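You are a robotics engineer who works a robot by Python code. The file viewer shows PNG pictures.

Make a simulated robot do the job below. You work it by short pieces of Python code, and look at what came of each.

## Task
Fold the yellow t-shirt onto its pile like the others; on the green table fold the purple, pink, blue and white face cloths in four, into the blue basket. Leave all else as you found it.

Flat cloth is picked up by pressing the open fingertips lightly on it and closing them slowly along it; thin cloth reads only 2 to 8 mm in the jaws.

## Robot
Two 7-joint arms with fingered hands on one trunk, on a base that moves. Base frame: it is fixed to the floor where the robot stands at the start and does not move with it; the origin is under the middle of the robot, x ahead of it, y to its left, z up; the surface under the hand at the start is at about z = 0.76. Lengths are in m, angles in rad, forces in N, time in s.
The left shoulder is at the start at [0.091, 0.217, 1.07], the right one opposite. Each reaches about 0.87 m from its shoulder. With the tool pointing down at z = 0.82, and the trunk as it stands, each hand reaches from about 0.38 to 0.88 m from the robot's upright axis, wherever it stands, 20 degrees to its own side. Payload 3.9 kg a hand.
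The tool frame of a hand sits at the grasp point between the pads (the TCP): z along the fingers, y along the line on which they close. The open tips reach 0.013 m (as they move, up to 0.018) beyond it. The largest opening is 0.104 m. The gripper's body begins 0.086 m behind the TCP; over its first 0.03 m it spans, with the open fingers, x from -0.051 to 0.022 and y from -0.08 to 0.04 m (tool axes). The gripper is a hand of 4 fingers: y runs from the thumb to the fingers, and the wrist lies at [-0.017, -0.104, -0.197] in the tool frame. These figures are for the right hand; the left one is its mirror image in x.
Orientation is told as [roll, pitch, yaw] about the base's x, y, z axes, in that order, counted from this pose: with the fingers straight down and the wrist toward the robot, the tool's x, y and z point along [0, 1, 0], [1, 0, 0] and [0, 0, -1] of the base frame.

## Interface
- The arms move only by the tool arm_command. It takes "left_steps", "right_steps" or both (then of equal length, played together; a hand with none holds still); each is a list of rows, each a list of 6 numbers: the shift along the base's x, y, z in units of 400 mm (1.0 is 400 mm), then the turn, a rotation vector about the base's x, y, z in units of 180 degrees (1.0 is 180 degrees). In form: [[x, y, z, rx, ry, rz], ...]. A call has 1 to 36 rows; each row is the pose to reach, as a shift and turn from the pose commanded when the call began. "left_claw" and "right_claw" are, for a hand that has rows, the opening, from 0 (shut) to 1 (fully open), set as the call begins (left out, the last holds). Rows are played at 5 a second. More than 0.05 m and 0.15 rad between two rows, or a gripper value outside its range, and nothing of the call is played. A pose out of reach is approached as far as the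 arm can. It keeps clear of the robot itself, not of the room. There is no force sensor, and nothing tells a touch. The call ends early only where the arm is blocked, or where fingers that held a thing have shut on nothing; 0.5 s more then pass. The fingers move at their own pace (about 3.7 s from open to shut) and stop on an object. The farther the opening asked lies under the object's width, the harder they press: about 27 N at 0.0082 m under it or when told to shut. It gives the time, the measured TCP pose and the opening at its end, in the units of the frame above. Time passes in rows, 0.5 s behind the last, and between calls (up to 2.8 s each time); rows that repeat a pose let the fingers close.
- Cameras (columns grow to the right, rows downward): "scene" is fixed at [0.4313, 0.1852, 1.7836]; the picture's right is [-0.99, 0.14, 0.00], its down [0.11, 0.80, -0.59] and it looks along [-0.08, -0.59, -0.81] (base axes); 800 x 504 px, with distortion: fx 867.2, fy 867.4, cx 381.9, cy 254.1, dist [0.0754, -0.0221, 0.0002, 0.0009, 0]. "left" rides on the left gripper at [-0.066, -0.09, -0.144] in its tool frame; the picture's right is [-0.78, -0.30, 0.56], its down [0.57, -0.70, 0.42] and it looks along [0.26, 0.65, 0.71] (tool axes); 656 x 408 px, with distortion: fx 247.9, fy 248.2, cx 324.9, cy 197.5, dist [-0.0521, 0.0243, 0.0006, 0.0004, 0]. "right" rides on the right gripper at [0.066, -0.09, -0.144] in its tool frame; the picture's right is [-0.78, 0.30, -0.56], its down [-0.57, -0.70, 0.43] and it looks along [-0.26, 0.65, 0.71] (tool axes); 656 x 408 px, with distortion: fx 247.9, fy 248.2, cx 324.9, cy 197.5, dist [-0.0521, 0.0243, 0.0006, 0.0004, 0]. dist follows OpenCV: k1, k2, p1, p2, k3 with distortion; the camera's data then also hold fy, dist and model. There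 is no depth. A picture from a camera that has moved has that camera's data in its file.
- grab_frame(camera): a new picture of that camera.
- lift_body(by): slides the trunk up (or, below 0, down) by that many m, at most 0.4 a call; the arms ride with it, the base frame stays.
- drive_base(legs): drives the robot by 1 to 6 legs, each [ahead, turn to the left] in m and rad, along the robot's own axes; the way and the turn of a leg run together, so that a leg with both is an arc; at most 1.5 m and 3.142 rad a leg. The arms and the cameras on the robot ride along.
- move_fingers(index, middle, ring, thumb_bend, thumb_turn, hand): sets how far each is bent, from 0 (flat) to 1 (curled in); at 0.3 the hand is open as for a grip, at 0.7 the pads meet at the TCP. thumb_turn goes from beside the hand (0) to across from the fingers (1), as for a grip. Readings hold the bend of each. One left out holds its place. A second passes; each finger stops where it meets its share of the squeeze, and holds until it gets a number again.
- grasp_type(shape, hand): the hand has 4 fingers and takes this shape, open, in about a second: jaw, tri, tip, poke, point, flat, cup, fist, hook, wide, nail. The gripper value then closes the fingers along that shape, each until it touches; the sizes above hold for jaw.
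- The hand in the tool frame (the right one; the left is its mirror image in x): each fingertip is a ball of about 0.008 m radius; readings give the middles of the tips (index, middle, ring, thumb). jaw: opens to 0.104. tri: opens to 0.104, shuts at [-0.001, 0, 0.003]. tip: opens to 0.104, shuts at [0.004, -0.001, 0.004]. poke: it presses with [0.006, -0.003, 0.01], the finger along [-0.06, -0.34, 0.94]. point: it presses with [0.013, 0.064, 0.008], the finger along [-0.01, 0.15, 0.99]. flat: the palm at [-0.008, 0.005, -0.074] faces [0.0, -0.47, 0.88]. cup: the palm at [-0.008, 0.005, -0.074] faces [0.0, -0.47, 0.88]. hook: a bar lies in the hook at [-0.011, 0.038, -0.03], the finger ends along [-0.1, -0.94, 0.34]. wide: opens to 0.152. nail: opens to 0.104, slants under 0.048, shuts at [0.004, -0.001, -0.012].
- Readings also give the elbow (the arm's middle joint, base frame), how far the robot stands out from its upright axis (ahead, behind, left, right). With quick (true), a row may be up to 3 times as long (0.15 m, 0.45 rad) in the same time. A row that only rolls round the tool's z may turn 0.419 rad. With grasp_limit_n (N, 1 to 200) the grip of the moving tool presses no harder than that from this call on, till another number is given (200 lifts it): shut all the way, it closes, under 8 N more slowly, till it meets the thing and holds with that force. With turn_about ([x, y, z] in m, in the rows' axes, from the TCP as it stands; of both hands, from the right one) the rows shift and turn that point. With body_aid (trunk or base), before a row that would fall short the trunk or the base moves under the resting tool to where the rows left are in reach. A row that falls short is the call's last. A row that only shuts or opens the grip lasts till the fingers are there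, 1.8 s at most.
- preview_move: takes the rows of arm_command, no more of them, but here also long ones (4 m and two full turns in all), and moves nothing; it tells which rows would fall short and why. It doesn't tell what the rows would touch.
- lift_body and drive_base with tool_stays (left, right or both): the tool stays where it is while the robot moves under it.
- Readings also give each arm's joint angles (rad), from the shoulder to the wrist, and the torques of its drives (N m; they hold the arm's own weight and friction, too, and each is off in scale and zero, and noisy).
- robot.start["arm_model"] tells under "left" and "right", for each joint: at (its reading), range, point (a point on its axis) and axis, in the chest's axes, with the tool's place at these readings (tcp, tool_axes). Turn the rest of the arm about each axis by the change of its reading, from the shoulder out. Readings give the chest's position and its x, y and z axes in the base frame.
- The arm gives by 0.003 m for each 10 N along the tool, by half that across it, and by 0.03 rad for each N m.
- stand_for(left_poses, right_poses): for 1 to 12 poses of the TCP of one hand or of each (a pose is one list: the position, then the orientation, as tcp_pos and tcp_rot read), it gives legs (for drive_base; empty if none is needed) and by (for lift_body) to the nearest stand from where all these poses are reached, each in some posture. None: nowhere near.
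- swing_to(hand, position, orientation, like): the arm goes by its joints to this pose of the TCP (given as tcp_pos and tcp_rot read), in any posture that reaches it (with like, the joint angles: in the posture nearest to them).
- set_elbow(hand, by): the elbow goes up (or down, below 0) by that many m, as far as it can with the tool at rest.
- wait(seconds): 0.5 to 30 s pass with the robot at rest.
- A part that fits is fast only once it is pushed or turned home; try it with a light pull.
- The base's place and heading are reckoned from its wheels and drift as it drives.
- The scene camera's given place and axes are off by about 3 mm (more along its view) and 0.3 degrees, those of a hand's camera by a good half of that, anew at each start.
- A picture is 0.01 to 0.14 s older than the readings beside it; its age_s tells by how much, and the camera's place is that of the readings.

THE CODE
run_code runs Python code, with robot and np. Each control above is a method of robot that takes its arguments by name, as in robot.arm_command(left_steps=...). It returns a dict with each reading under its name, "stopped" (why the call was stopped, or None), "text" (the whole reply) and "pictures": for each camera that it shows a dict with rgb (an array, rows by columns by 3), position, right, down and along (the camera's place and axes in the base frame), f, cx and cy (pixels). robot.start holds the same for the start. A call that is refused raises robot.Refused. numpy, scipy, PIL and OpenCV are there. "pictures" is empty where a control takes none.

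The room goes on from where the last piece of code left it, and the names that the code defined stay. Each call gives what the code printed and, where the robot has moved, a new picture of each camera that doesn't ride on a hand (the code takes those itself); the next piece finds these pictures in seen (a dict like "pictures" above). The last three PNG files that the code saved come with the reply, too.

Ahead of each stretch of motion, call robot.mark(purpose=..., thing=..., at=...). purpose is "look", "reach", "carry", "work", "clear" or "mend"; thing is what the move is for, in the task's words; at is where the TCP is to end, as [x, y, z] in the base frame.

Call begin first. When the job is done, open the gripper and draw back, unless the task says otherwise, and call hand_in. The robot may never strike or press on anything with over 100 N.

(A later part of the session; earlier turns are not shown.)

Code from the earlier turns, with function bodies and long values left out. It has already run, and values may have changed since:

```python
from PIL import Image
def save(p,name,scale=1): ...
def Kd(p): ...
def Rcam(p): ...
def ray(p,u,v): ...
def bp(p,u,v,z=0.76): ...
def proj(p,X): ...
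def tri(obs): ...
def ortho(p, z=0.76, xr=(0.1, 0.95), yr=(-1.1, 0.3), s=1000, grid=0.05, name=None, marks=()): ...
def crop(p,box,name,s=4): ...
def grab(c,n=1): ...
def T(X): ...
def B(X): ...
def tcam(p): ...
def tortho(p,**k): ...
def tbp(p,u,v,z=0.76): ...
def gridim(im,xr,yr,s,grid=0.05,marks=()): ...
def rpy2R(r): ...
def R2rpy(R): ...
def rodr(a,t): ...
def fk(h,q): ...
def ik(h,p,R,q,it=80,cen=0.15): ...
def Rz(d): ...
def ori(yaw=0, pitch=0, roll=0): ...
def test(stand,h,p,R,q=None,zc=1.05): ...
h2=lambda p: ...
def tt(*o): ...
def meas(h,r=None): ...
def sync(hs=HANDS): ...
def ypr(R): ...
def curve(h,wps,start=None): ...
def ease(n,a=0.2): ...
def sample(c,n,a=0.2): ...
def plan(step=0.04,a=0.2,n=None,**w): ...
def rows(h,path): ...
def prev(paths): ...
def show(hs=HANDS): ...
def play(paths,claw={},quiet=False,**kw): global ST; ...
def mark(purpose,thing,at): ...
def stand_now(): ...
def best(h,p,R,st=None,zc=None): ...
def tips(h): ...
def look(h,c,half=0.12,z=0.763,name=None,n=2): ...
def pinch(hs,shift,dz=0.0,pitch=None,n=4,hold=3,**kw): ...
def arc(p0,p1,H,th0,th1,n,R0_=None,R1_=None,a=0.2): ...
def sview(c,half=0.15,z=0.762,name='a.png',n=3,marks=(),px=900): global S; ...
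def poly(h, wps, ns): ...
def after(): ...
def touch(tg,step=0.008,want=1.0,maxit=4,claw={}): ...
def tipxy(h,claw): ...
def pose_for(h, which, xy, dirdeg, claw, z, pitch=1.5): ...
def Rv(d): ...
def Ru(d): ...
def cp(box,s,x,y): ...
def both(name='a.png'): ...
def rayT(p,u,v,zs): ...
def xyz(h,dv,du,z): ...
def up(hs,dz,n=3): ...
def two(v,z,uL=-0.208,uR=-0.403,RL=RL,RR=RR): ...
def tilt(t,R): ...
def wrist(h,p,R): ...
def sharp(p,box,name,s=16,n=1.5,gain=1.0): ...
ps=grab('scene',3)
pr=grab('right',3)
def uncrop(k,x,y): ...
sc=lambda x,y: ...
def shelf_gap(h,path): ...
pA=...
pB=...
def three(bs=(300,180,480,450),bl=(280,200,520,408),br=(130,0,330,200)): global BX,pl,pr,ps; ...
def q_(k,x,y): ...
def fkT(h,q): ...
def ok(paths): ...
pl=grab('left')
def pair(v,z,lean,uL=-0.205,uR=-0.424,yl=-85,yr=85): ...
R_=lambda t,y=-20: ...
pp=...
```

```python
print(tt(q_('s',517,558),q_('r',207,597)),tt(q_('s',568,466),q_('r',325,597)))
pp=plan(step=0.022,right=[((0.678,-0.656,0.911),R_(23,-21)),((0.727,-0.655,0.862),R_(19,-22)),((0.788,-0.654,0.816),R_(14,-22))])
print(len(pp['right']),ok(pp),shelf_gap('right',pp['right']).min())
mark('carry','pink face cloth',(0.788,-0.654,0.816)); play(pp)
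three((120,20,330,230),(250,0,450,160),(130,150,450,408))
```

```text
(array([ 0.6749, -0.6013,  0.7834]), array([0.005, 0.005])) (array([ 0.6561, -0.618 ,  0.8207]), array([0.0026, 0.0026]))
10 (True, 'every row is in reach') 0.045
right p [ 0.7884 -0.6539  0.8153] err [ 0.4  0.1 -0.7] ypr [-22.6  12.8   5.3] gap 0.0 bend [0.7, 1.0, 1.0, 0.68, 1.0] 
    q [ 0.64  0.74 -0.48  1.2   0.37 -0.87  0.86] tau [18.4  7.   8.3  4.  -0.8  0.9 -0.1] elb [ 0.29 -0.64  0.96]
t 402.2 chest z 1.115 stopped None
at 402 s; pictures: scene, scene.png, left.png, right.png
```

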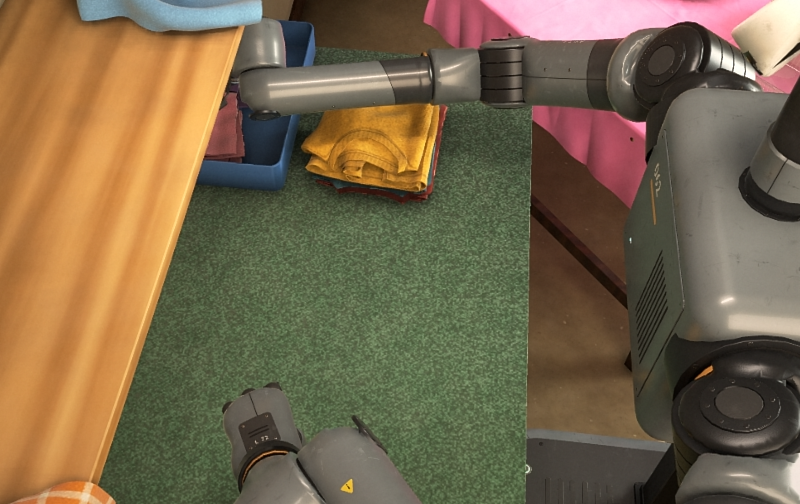

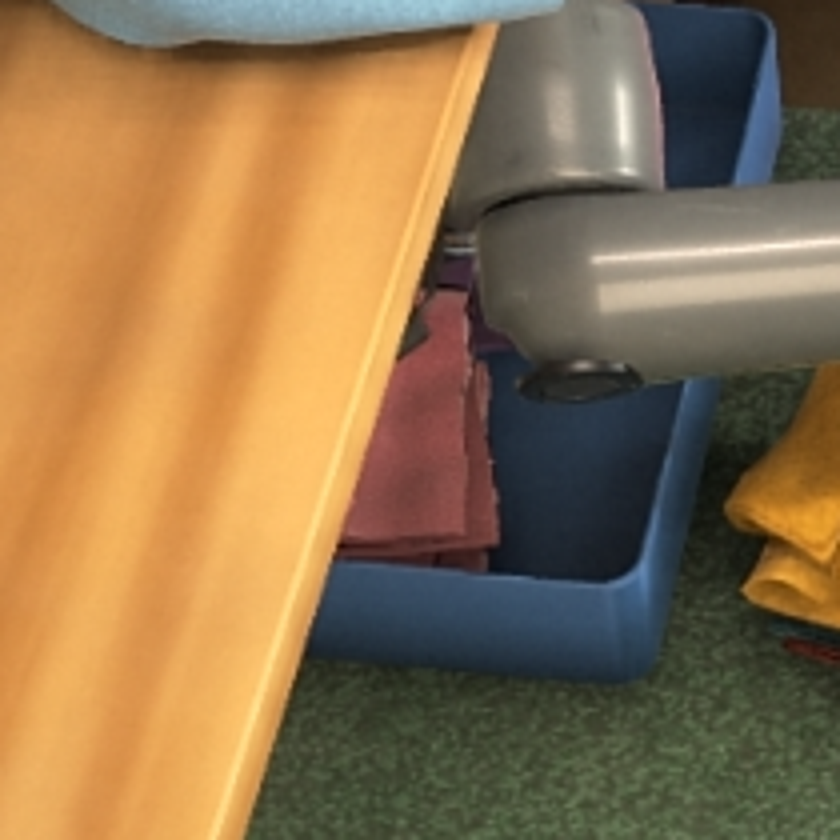

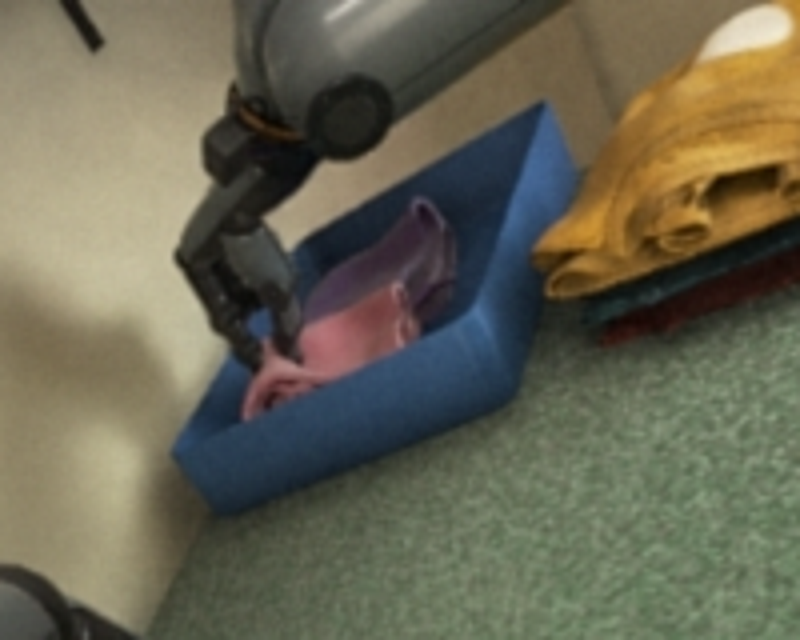

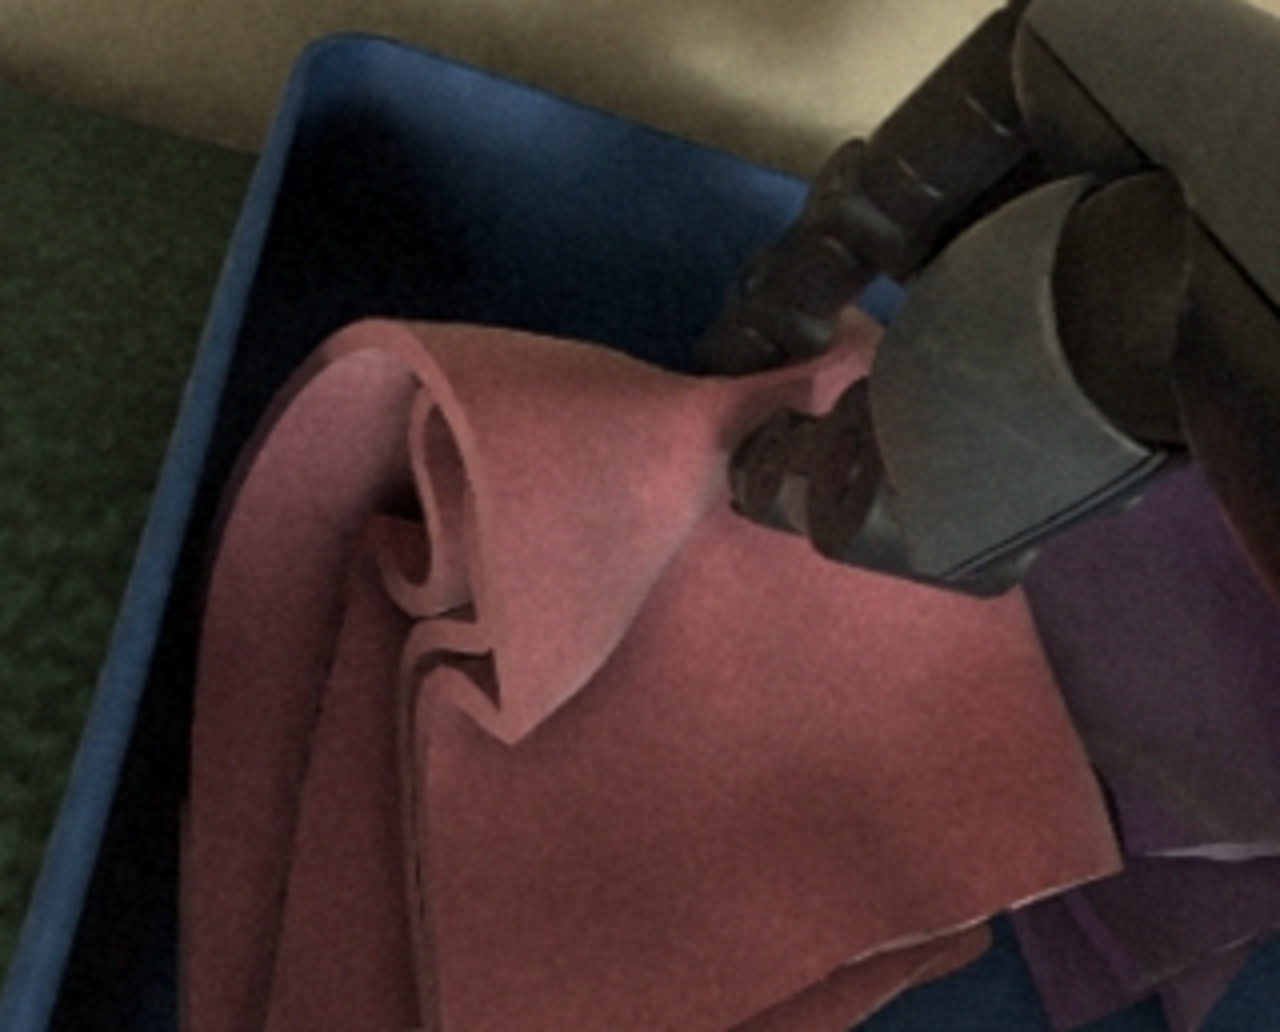

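```python
mark('carry','pink face cloth',(0.801,-0.654,0.817))
play(poly('right',[((0.801,-0.654,0.817),R_(14,-22))],[2]),quiet=True)
pp=poly('right',[((0.808,-0.654,0.82),R_(14,-22)),((0.812,-0.654,0.838),R_(14,-22)),((0.80,-0.654,0.868),R_(16,-22)),((0.73,-0.65,0.905),R_(20,-20))],[3,2,2,3])
print(ok({'right':pp}),shelf_gap('right',pp).min())
mark('clear','pink face cloth',(0.73,-0.65,0.905)); play({'right':pp},claw={'right':0.28})
three((120,20,330,230),(250,0,450,160),(130,150,450,408))
```

```text
Traceback (most recent call last):
  File "code161", line 2, in <module>
    play(poly('right',[((0.801,-0.654,0.817),R_(14,-22))],[2]),quiet=True)
    ~~~~^^^^^^^^^^^^^^^^^^^^^^^^^^^^^^^^^^^^^^^^^^^^^^^^^^^^^^^^^^^^^^^^^^
  File "code11", line 48, in play
    n=len(next(iter(paths.values())))
                    ^^^^^^^^^^^^
AttributeError: 'list' object has no attribute 'values'
at 402 s; pictures: none, as the robot has not moved
```

```python
mark('carry','pink face cloth',(0.801,-0.654,0.817))
play({'right':poly('right',[((0.801,-0.654,0.817),R_(14,-22))],[2])},quiet=True)
pp=poly('right',[((0.808,-0.654,0.82),R_(14,-22)),((0.812,-0.654,0.838),R_(14,-22)),((0.80,-0.654,0.868),R_(16,-22)),((0.73,-0.65,0.905),R_(20,-20))],[3,2,2,3])
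print(ok({'right':pp}),shelf_gap('right',pp).min())
mark('clear','pink face cloth',(0.73,-0.65,0.905)); play({'right':pp},claw={'right':0.28})
three((120,20,330,230),(250,0,450,160),(130,150,450,408))
```

```text
(True, 'every row is in reach') 0.021
right p [ 0.7297 -0.65    0.9042] err [-0.3  0.  -0.8] ypr [-21.4  18.8   7. ] gap 0.0302 bend [0.59, 0.93, 0.95, 0.59, 1.0] 
    q [ 0.43  0.93 -0.32  1.68  0.37 -1.    0.94] tau [15.7  6.9  9.5  3.4 -0.8  0.8 -0.1] elb [ 0.23 -0.69  0.97]
t 405.4 chest z 1.1141 stopped None
at 405 s; pictures: scene, scene.png, left.png, right.png
```

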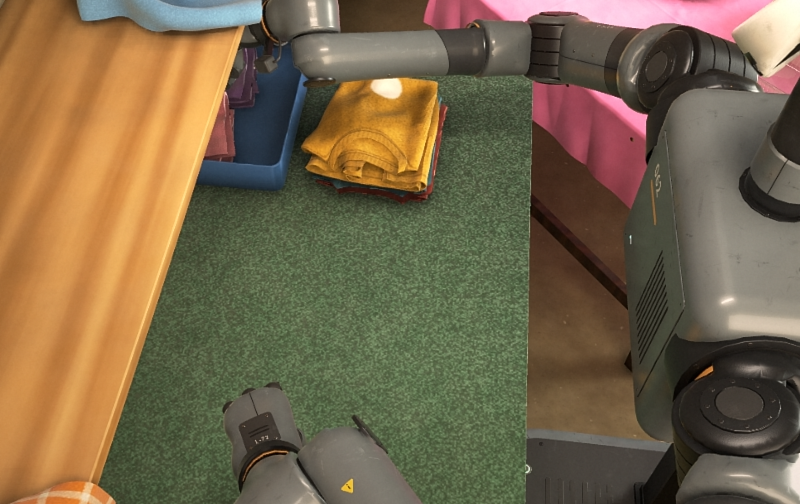

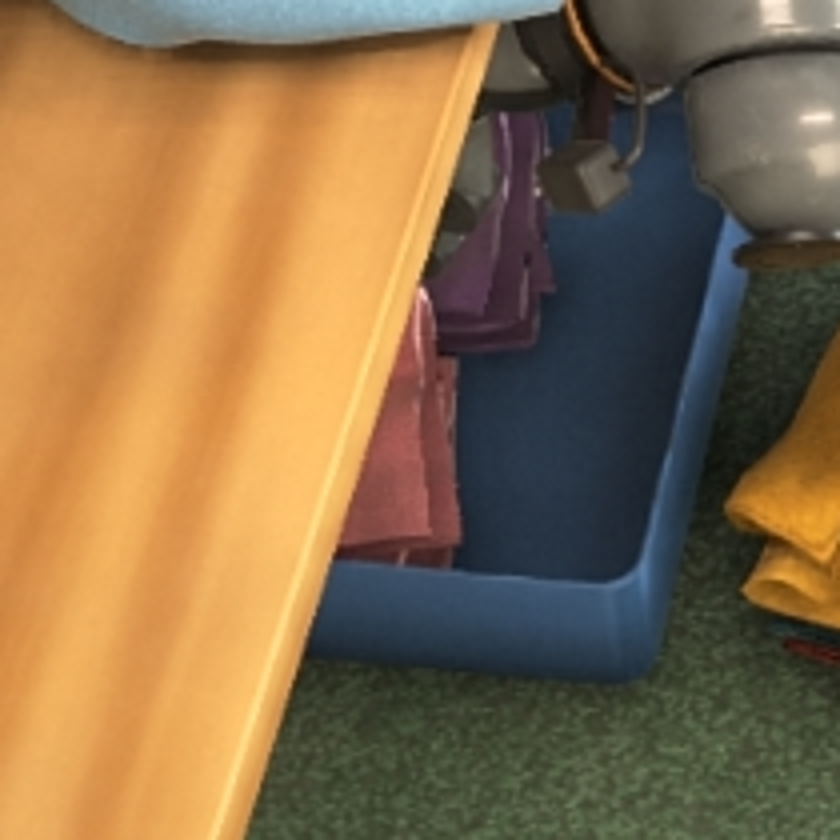

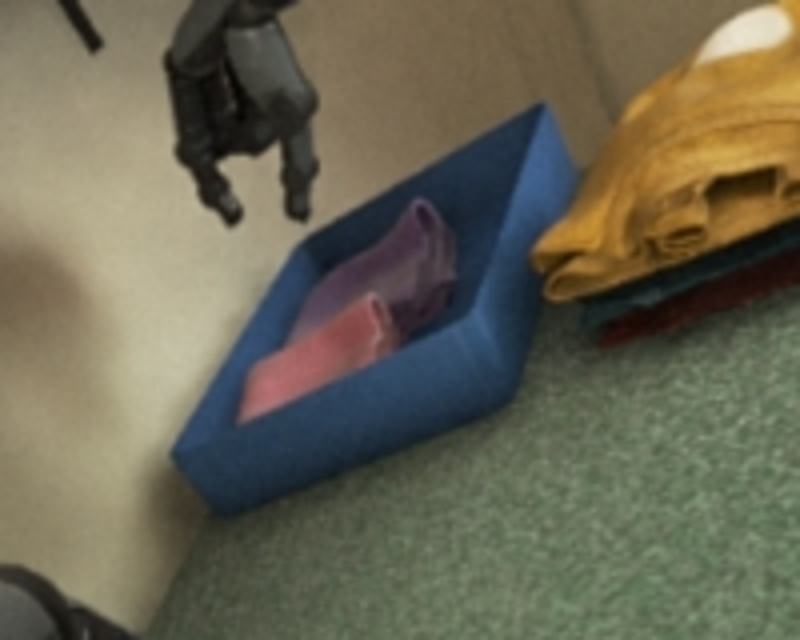

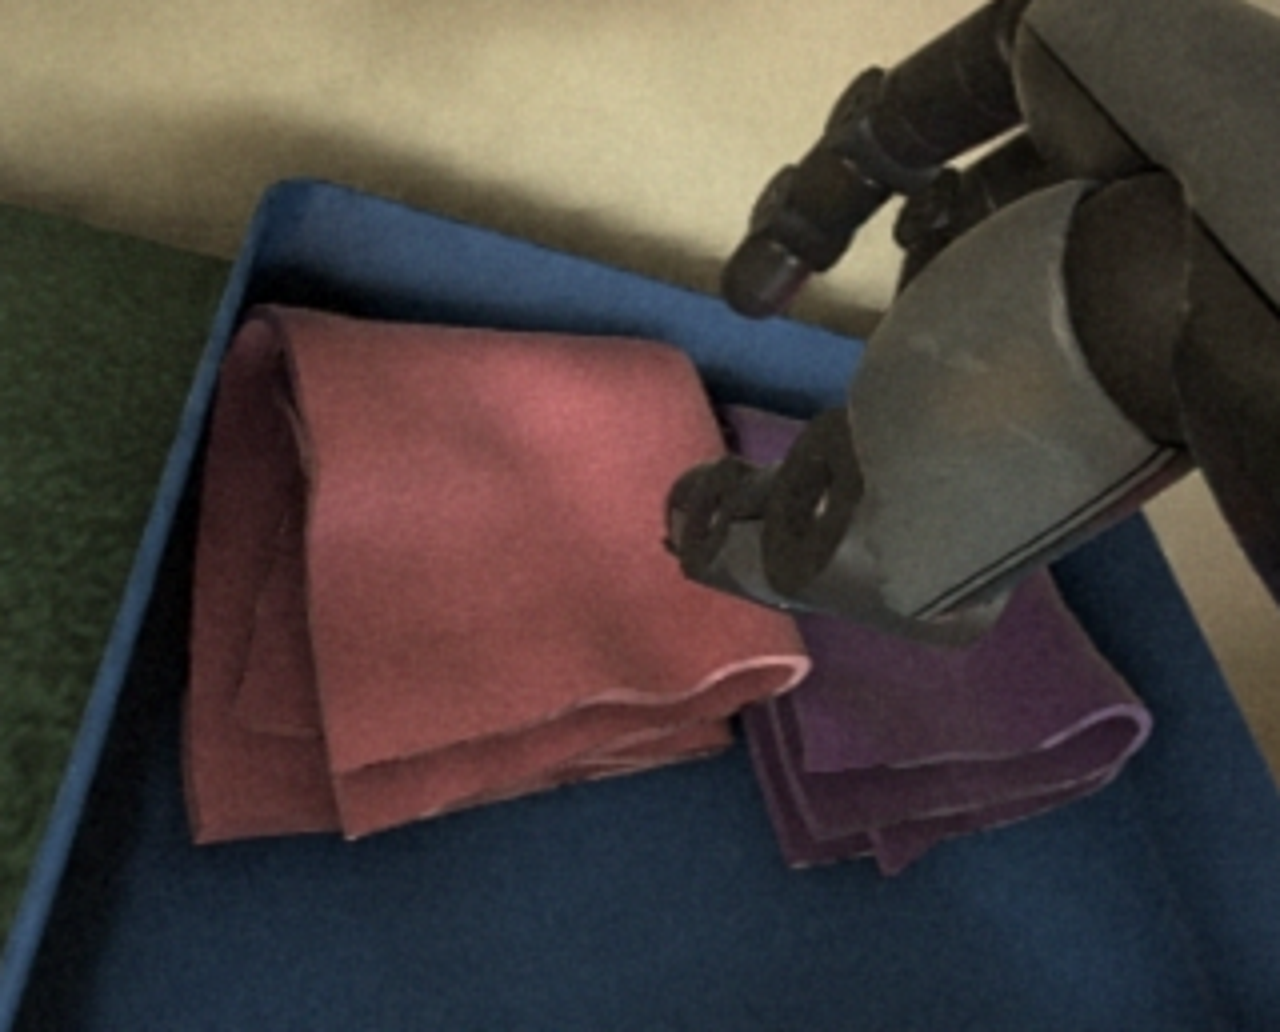

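```python
look('right',(0.75,-0.71),0.17,z=0.785,name='right.png')
for k,p in (('pA',pA),('pB',pB)):
    print(k,T(p['position']))
    a=Image.fromarray(p['rgb']); a.resize((a.width*3,a.height*3),Image.LANCZOS).save(k+'.png')
```

```text
pA [ 0.5325 -0.2987  1.3558]
pB [ 0.5558 -0.3381  1.2913]
at 405 s; pictures: right.png, pA.png, pB.png
```

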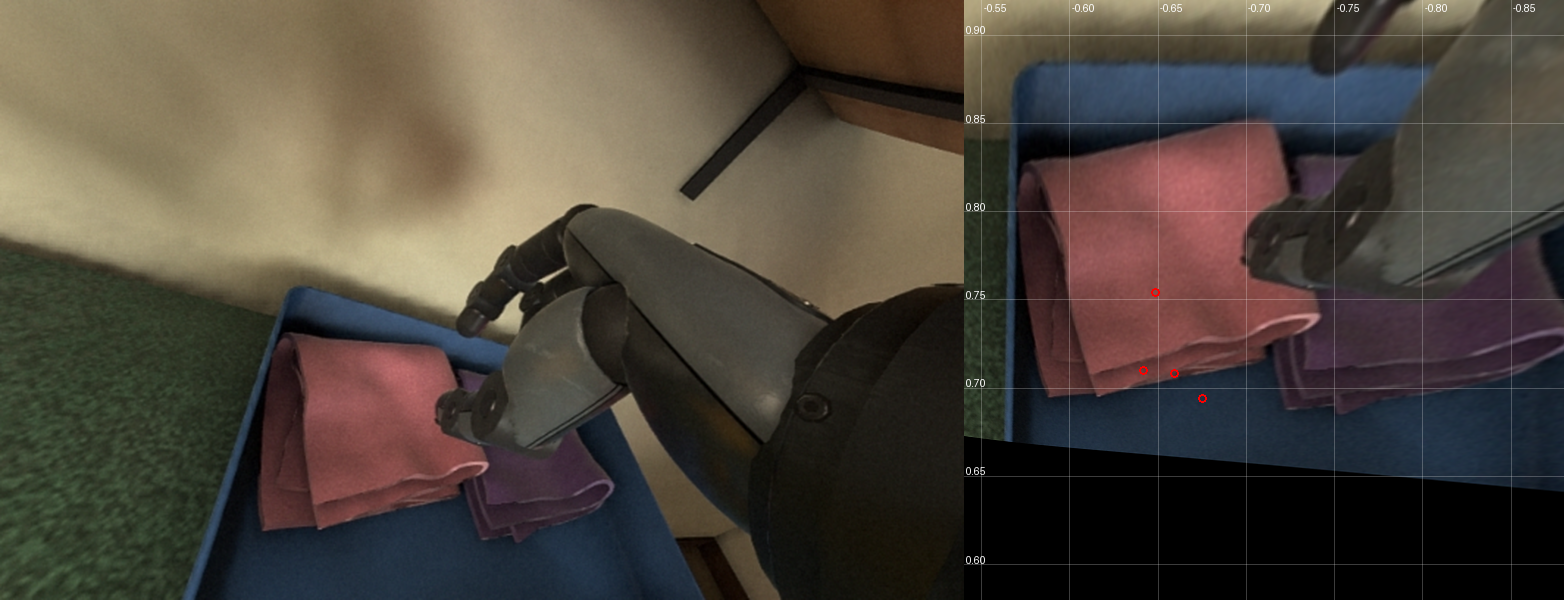

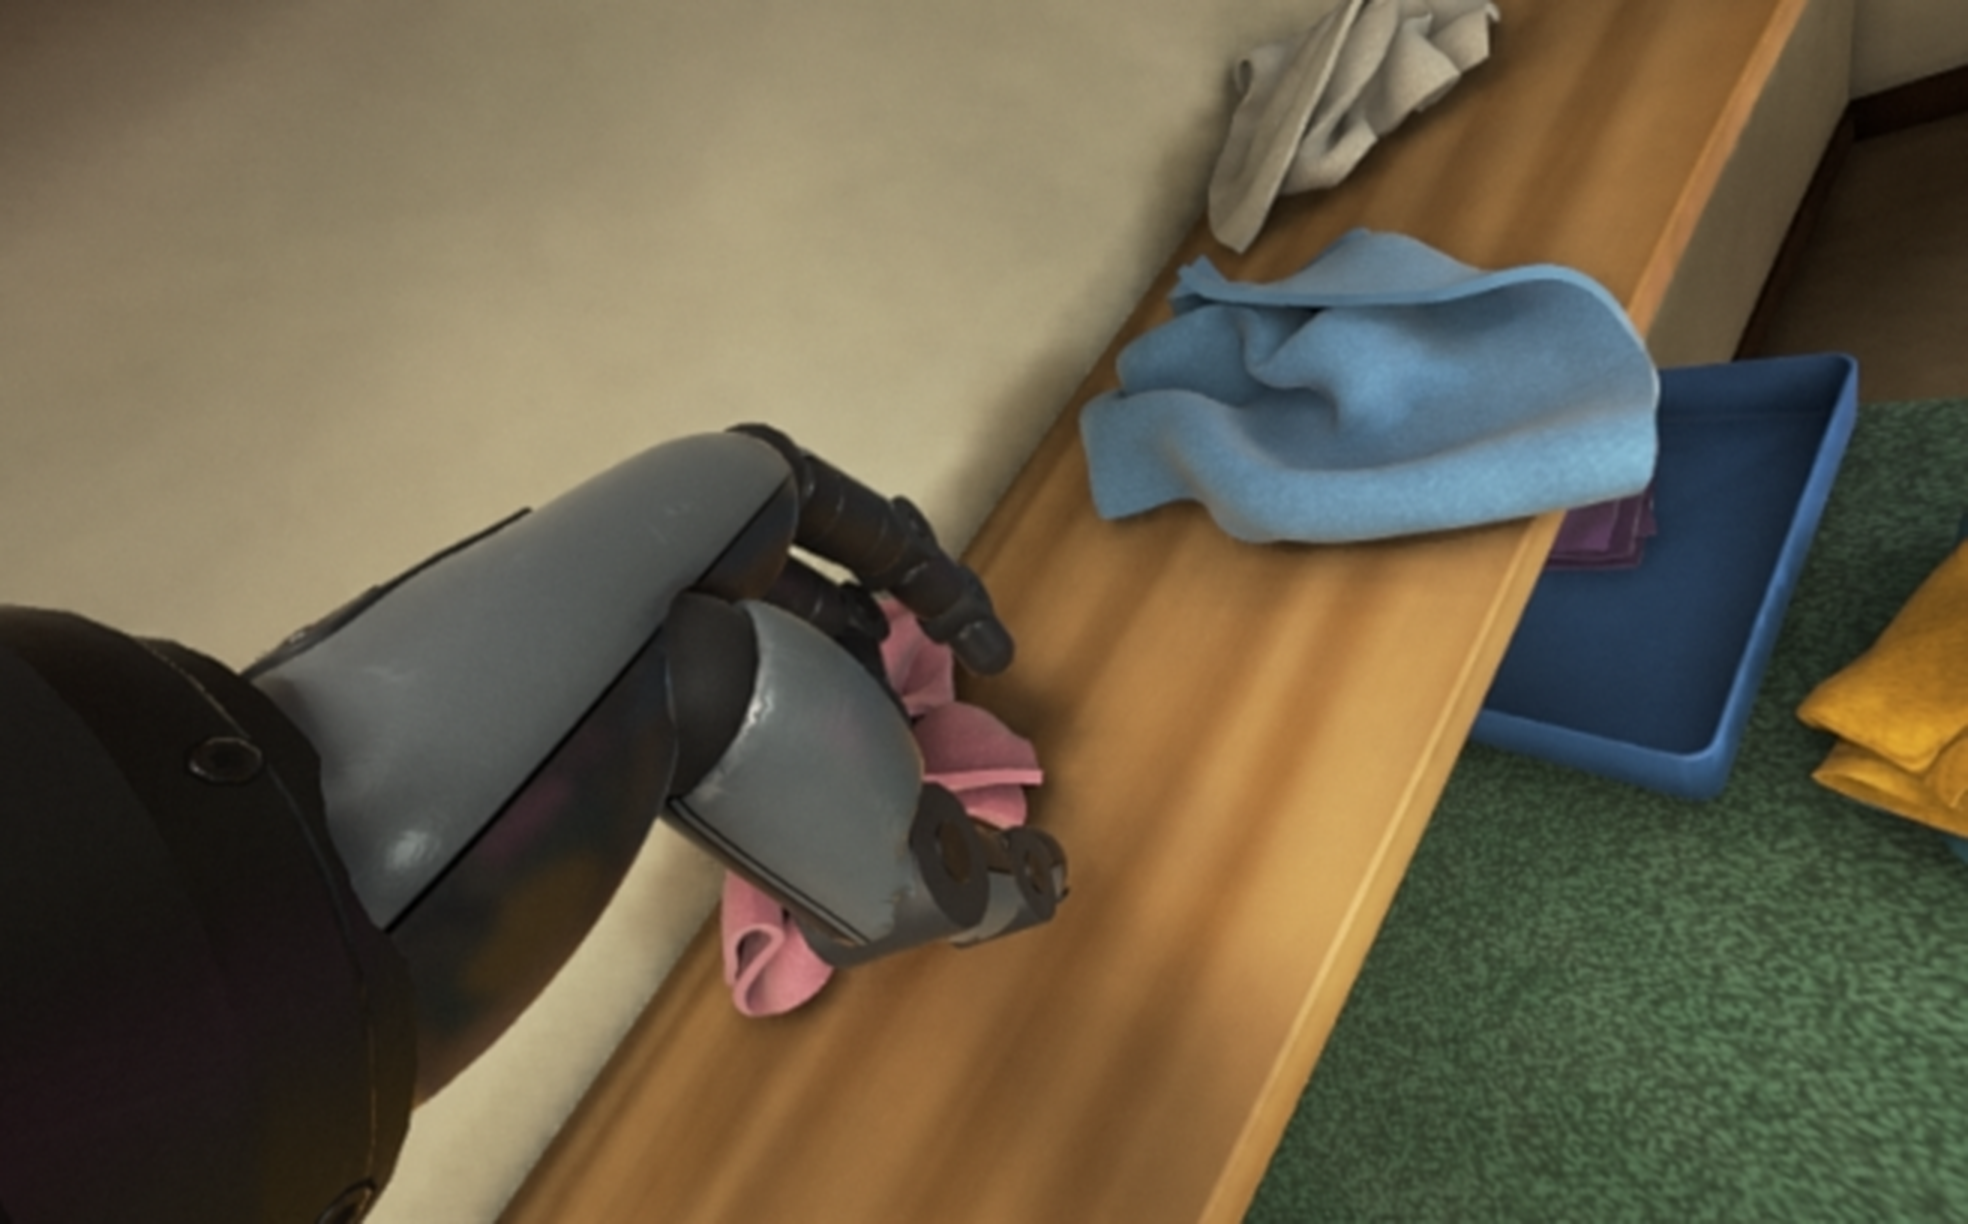

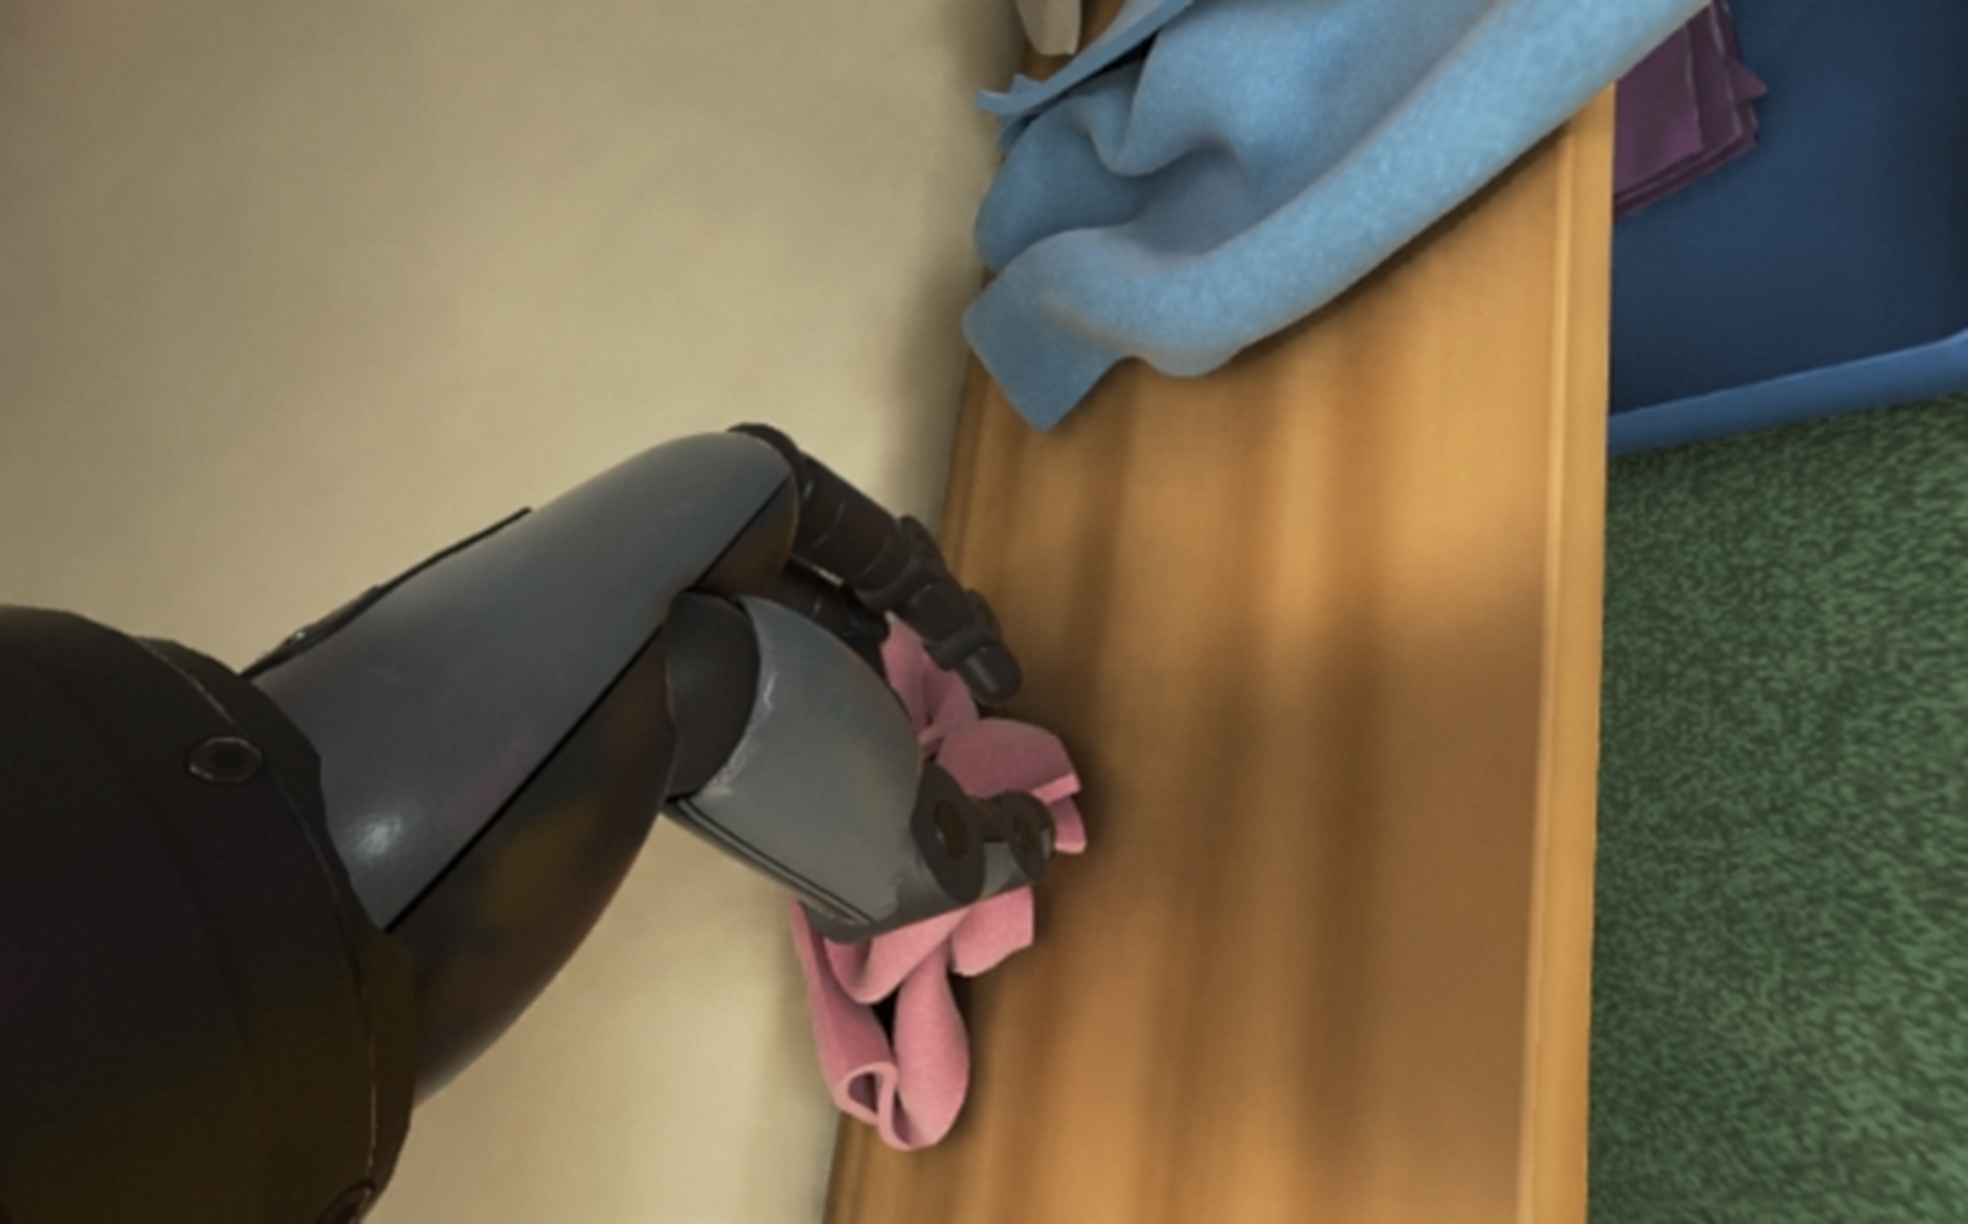

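```python
sharp(pA,(345,50,570,200),'pA.png',8); sharp(pB,(305,0,580,160),'pB.png',7)
ps=grab('scene',3); sharp(ps,(60,0,290,50),'scene.png',8)
```

```text
at 405 s; pictures: pA.png, pB.png, scene.png
```

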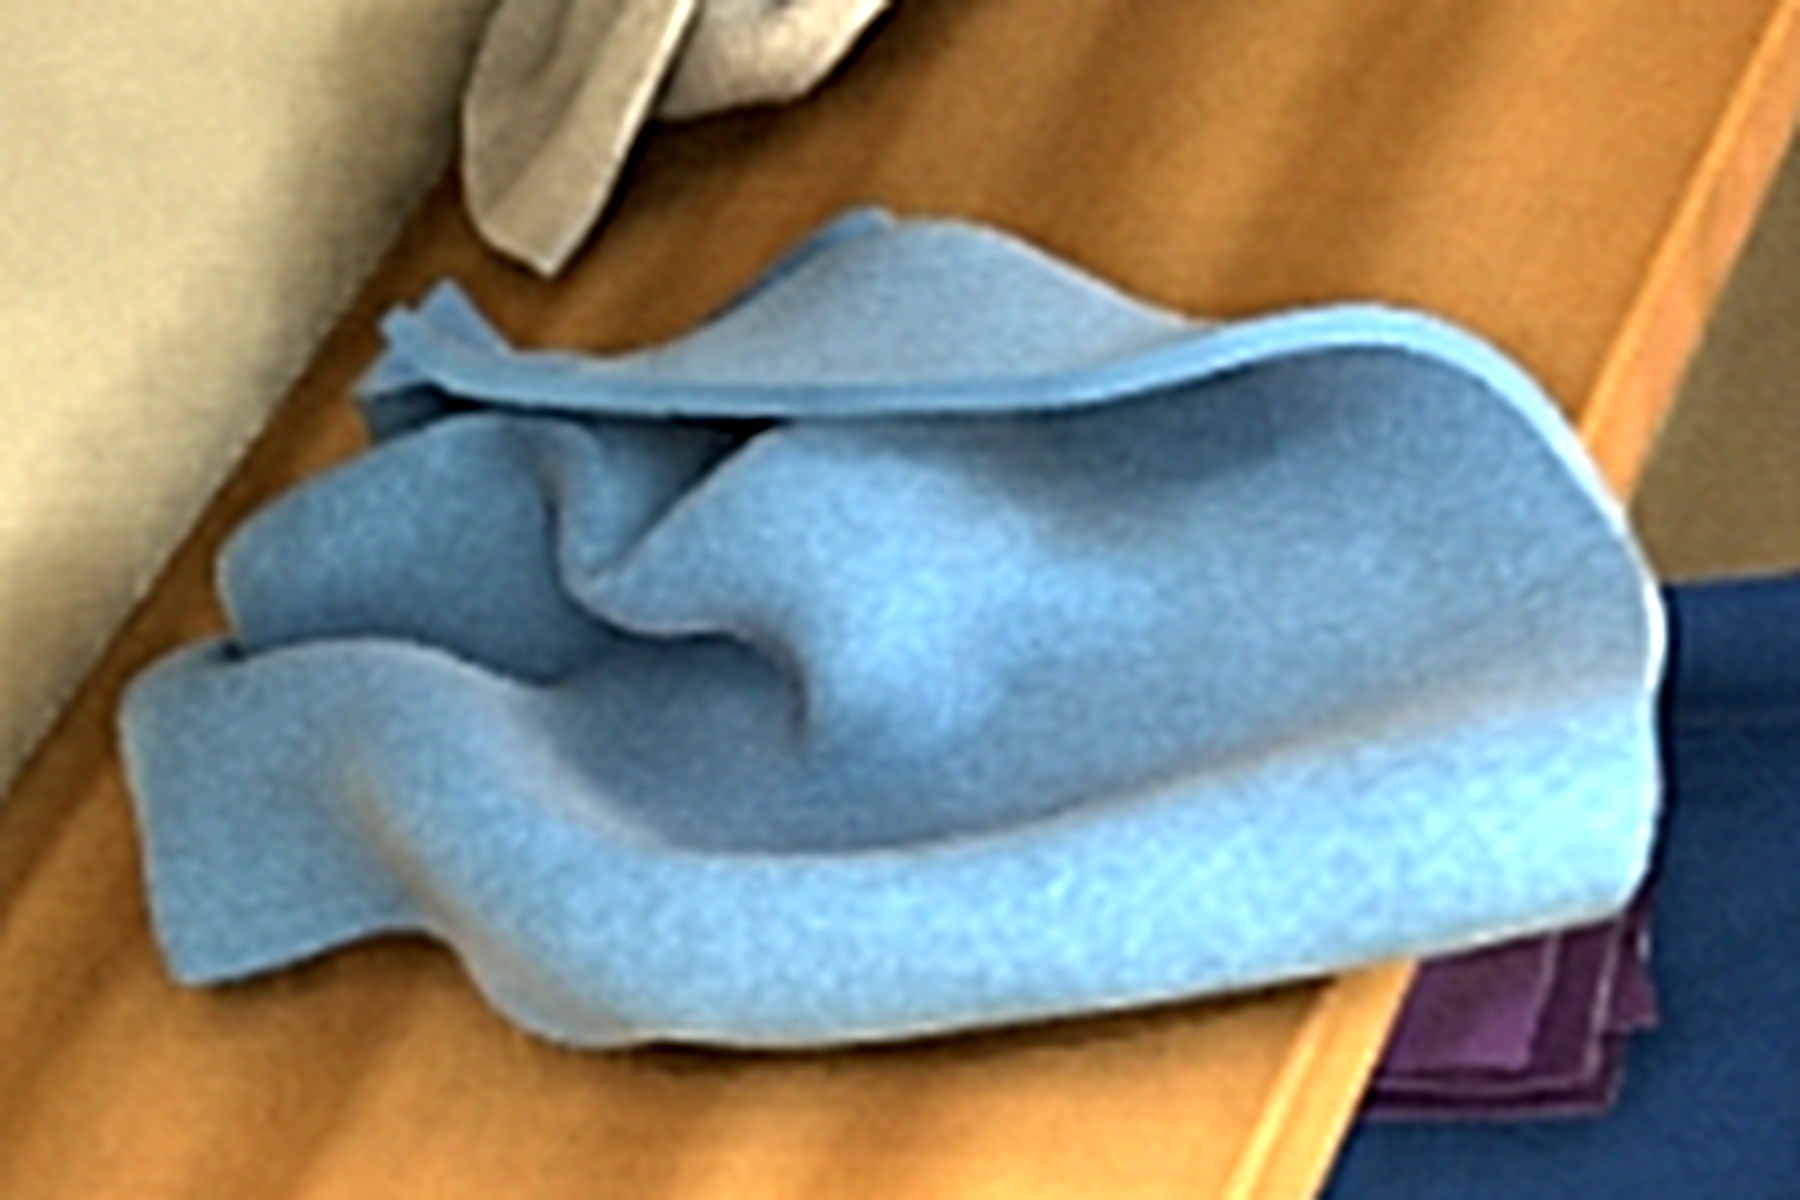

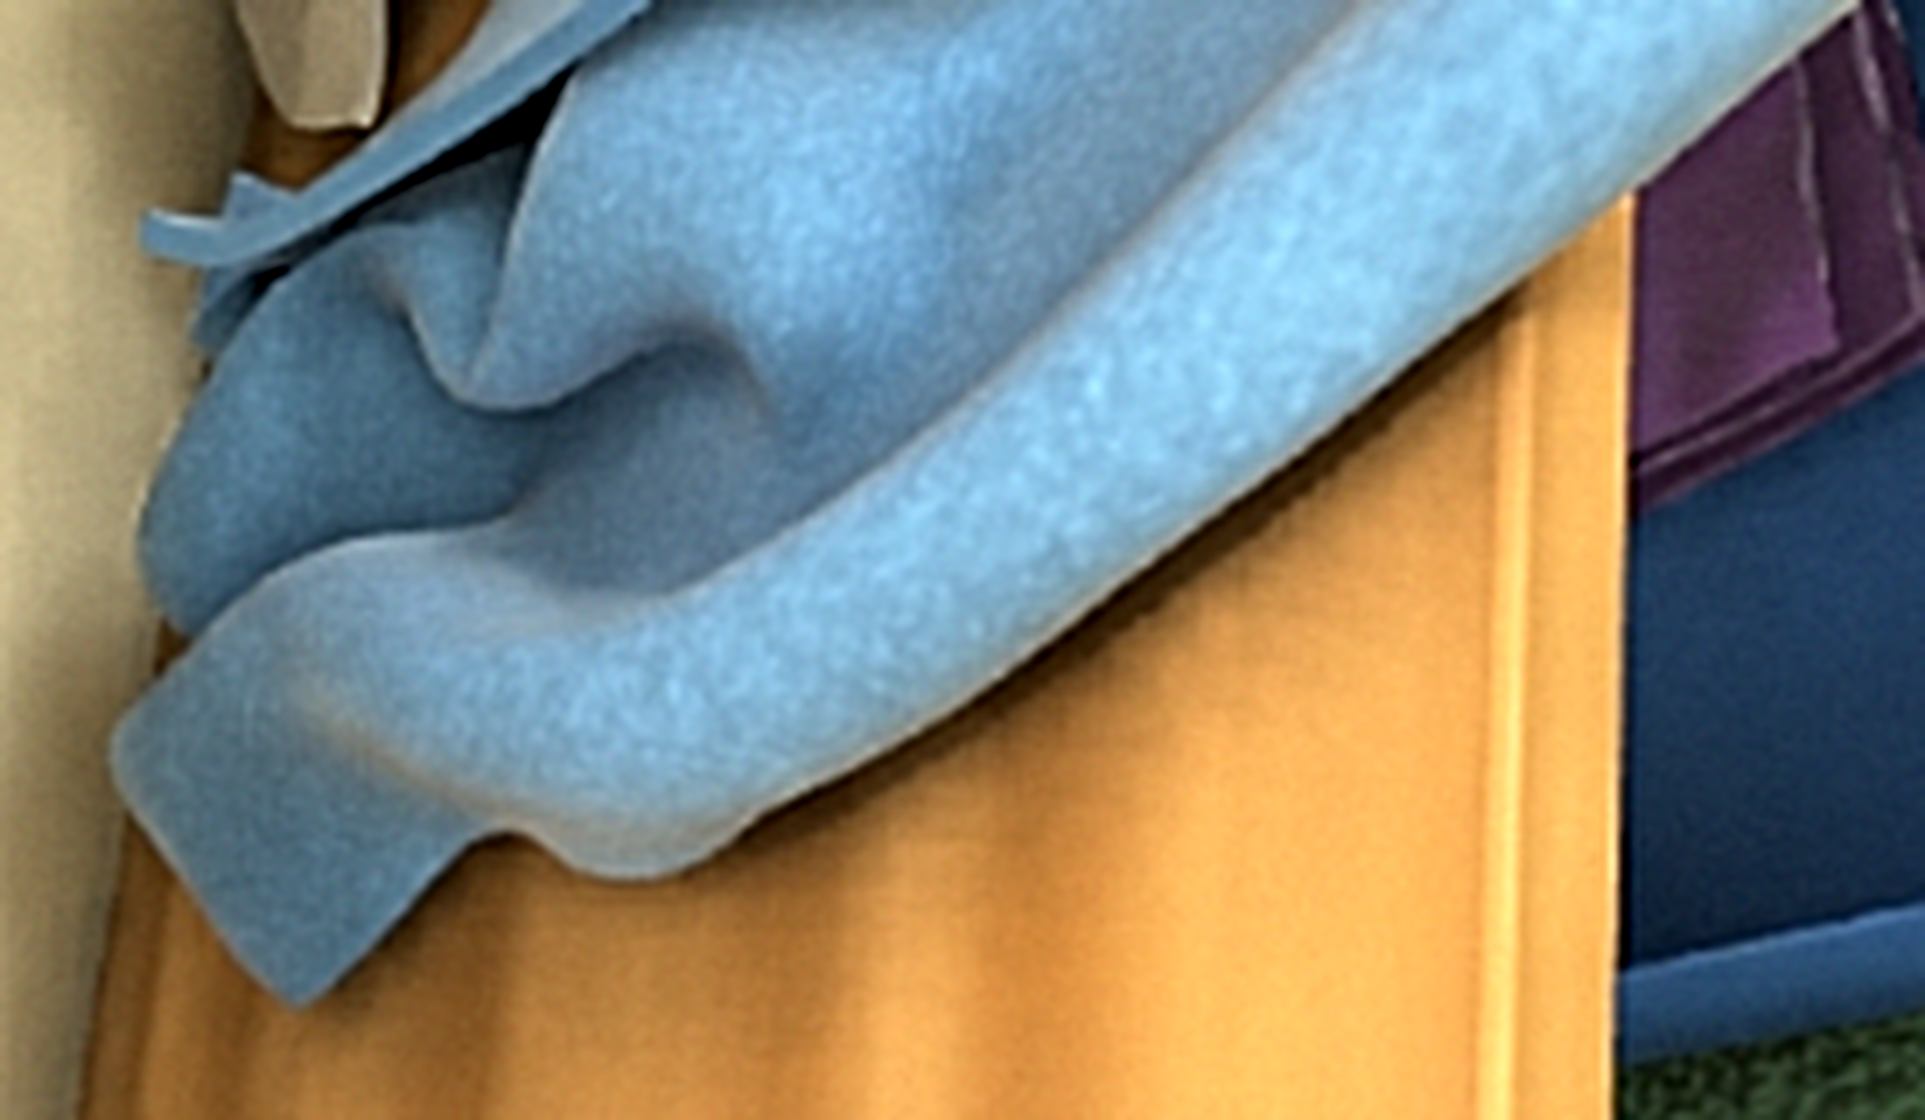

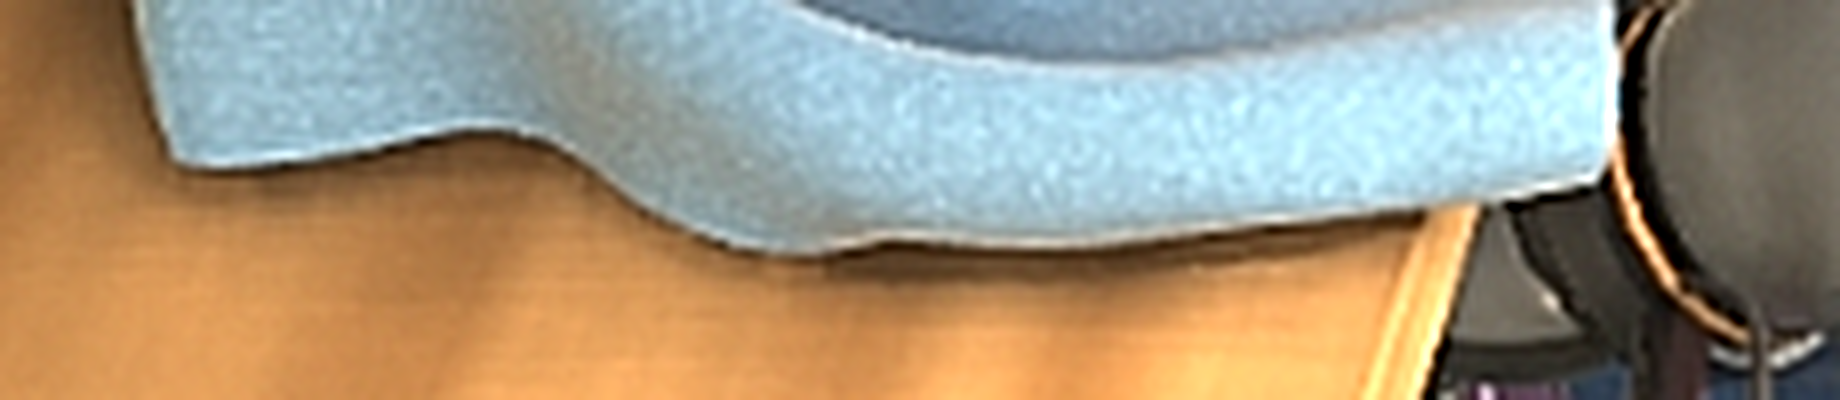

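```python
bA=(345,50,570,200);bB=(305,0,580,160)
A=lambda x,y:(pA,*cp(bA,8,x,y)); Bq=lambda x,y:(pB,*cp(bB,7,x,y)); Sq=lambda x,y:(ps,*cp((60,0,290,50),8,x,y))
print('C1',tt(A(185,980),Bq(297,1005),Sq(178,160)))
print('C3',tt(A(392,318),Bq(146,230)))
print('C4',tt(A(445,283),Bq(238,177)))
print('near end',tt(A(1625,908),Sq(1598,182)))
pp=plan(step=0.04,right=[((0.62,-0.645,0.945),ori(-14,24,5)),((0.535,-0.64,1.02),ori(-6,30,0)),((0.52,-0.635,1.12),ori(0,33,0))])
print(len(pp['right']),ok(pp),shelf_gap('right',pp['right']))
print(best('right',*pp['right'][-1]))
```

```text
C1 (array([ 0.7824, -0.4432,  1.1636]), array([0.0013, 0.0006, 0.0018]))
C3 (array([ 0.7549, -0.5313,  1.2216]), array([0.0003, 0.0003]))
C4 (array([ 0.7912, -0.5855,  1.1945]), array([0.0006, 0.0006]))
near end (array([ 0.5918, -0.4628,  1.1659]), array([0.0009, 0.0009]))
11 (True, 'every row is in reach') [0.03  0.047 0.056 0.065 0.06  0.063 0.07  0.072 0.061 0.054 0.054]
(np.float64(0.04), array([-0.28,  1.12,  0.71,  2.48,  0.96, -1.1 ,  0.58]), array([ 0.07, -0.74,  1.01]))
at 405 s; pictures: scene
```

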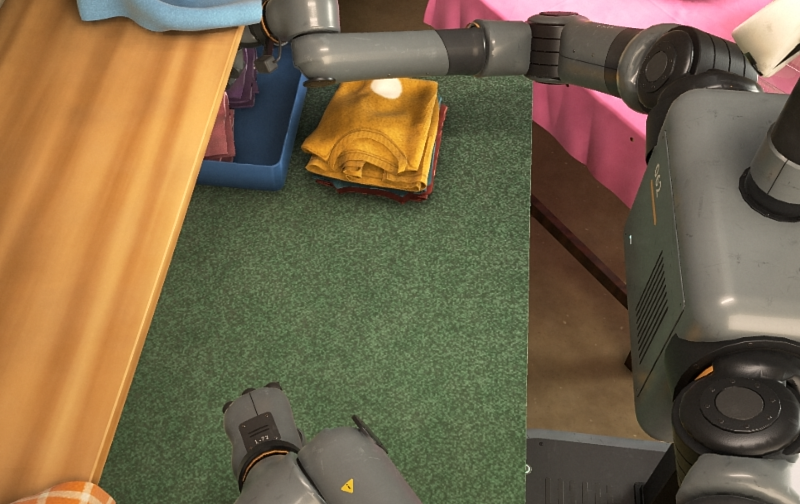

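```python
pp=plan(step=0.04,right=[((0.62,-0.645,0.945),ori(-14,22,5)),((0.545,-0.64,1.02),ori(-6,24,0)),((0.535,-0.635,1.125),ori(0,25,0))])
print(len(pp['right']),ok(pp),shelf_gap('right',pp['right']).min())
mark('reach','blue face cloth',(0.535,-0.635,1.125)); play(pp)
pC=grab('right',2); a=Image.fromarray(pC['rgb']); a.resize((a.width*3,a.height*3),Image.LANCZOS).save('right.png')
```

```text
11 (True, 'every row is in reach') 0.029
right p [ 0.5352 -0.6352  1.1244] err [ 0.2 -0.2 -0.6] ypr [-0.3 24.9 -0.1] gap 0.0302 bend [0.59, 0.93, 0.95, 0.59, 1.0] 
    q [-0.18  1.29  0.66  2.37  1.1  -1.2   0.61] tau [ 6.7  6.9  8.6 -0.6 -0.8  1.2 -0.1] elb [ 0.09 -0.76  1.05]
t 408.0 chest z 1.115 stopped None
at 408 s; pictures: scene, right.png
```

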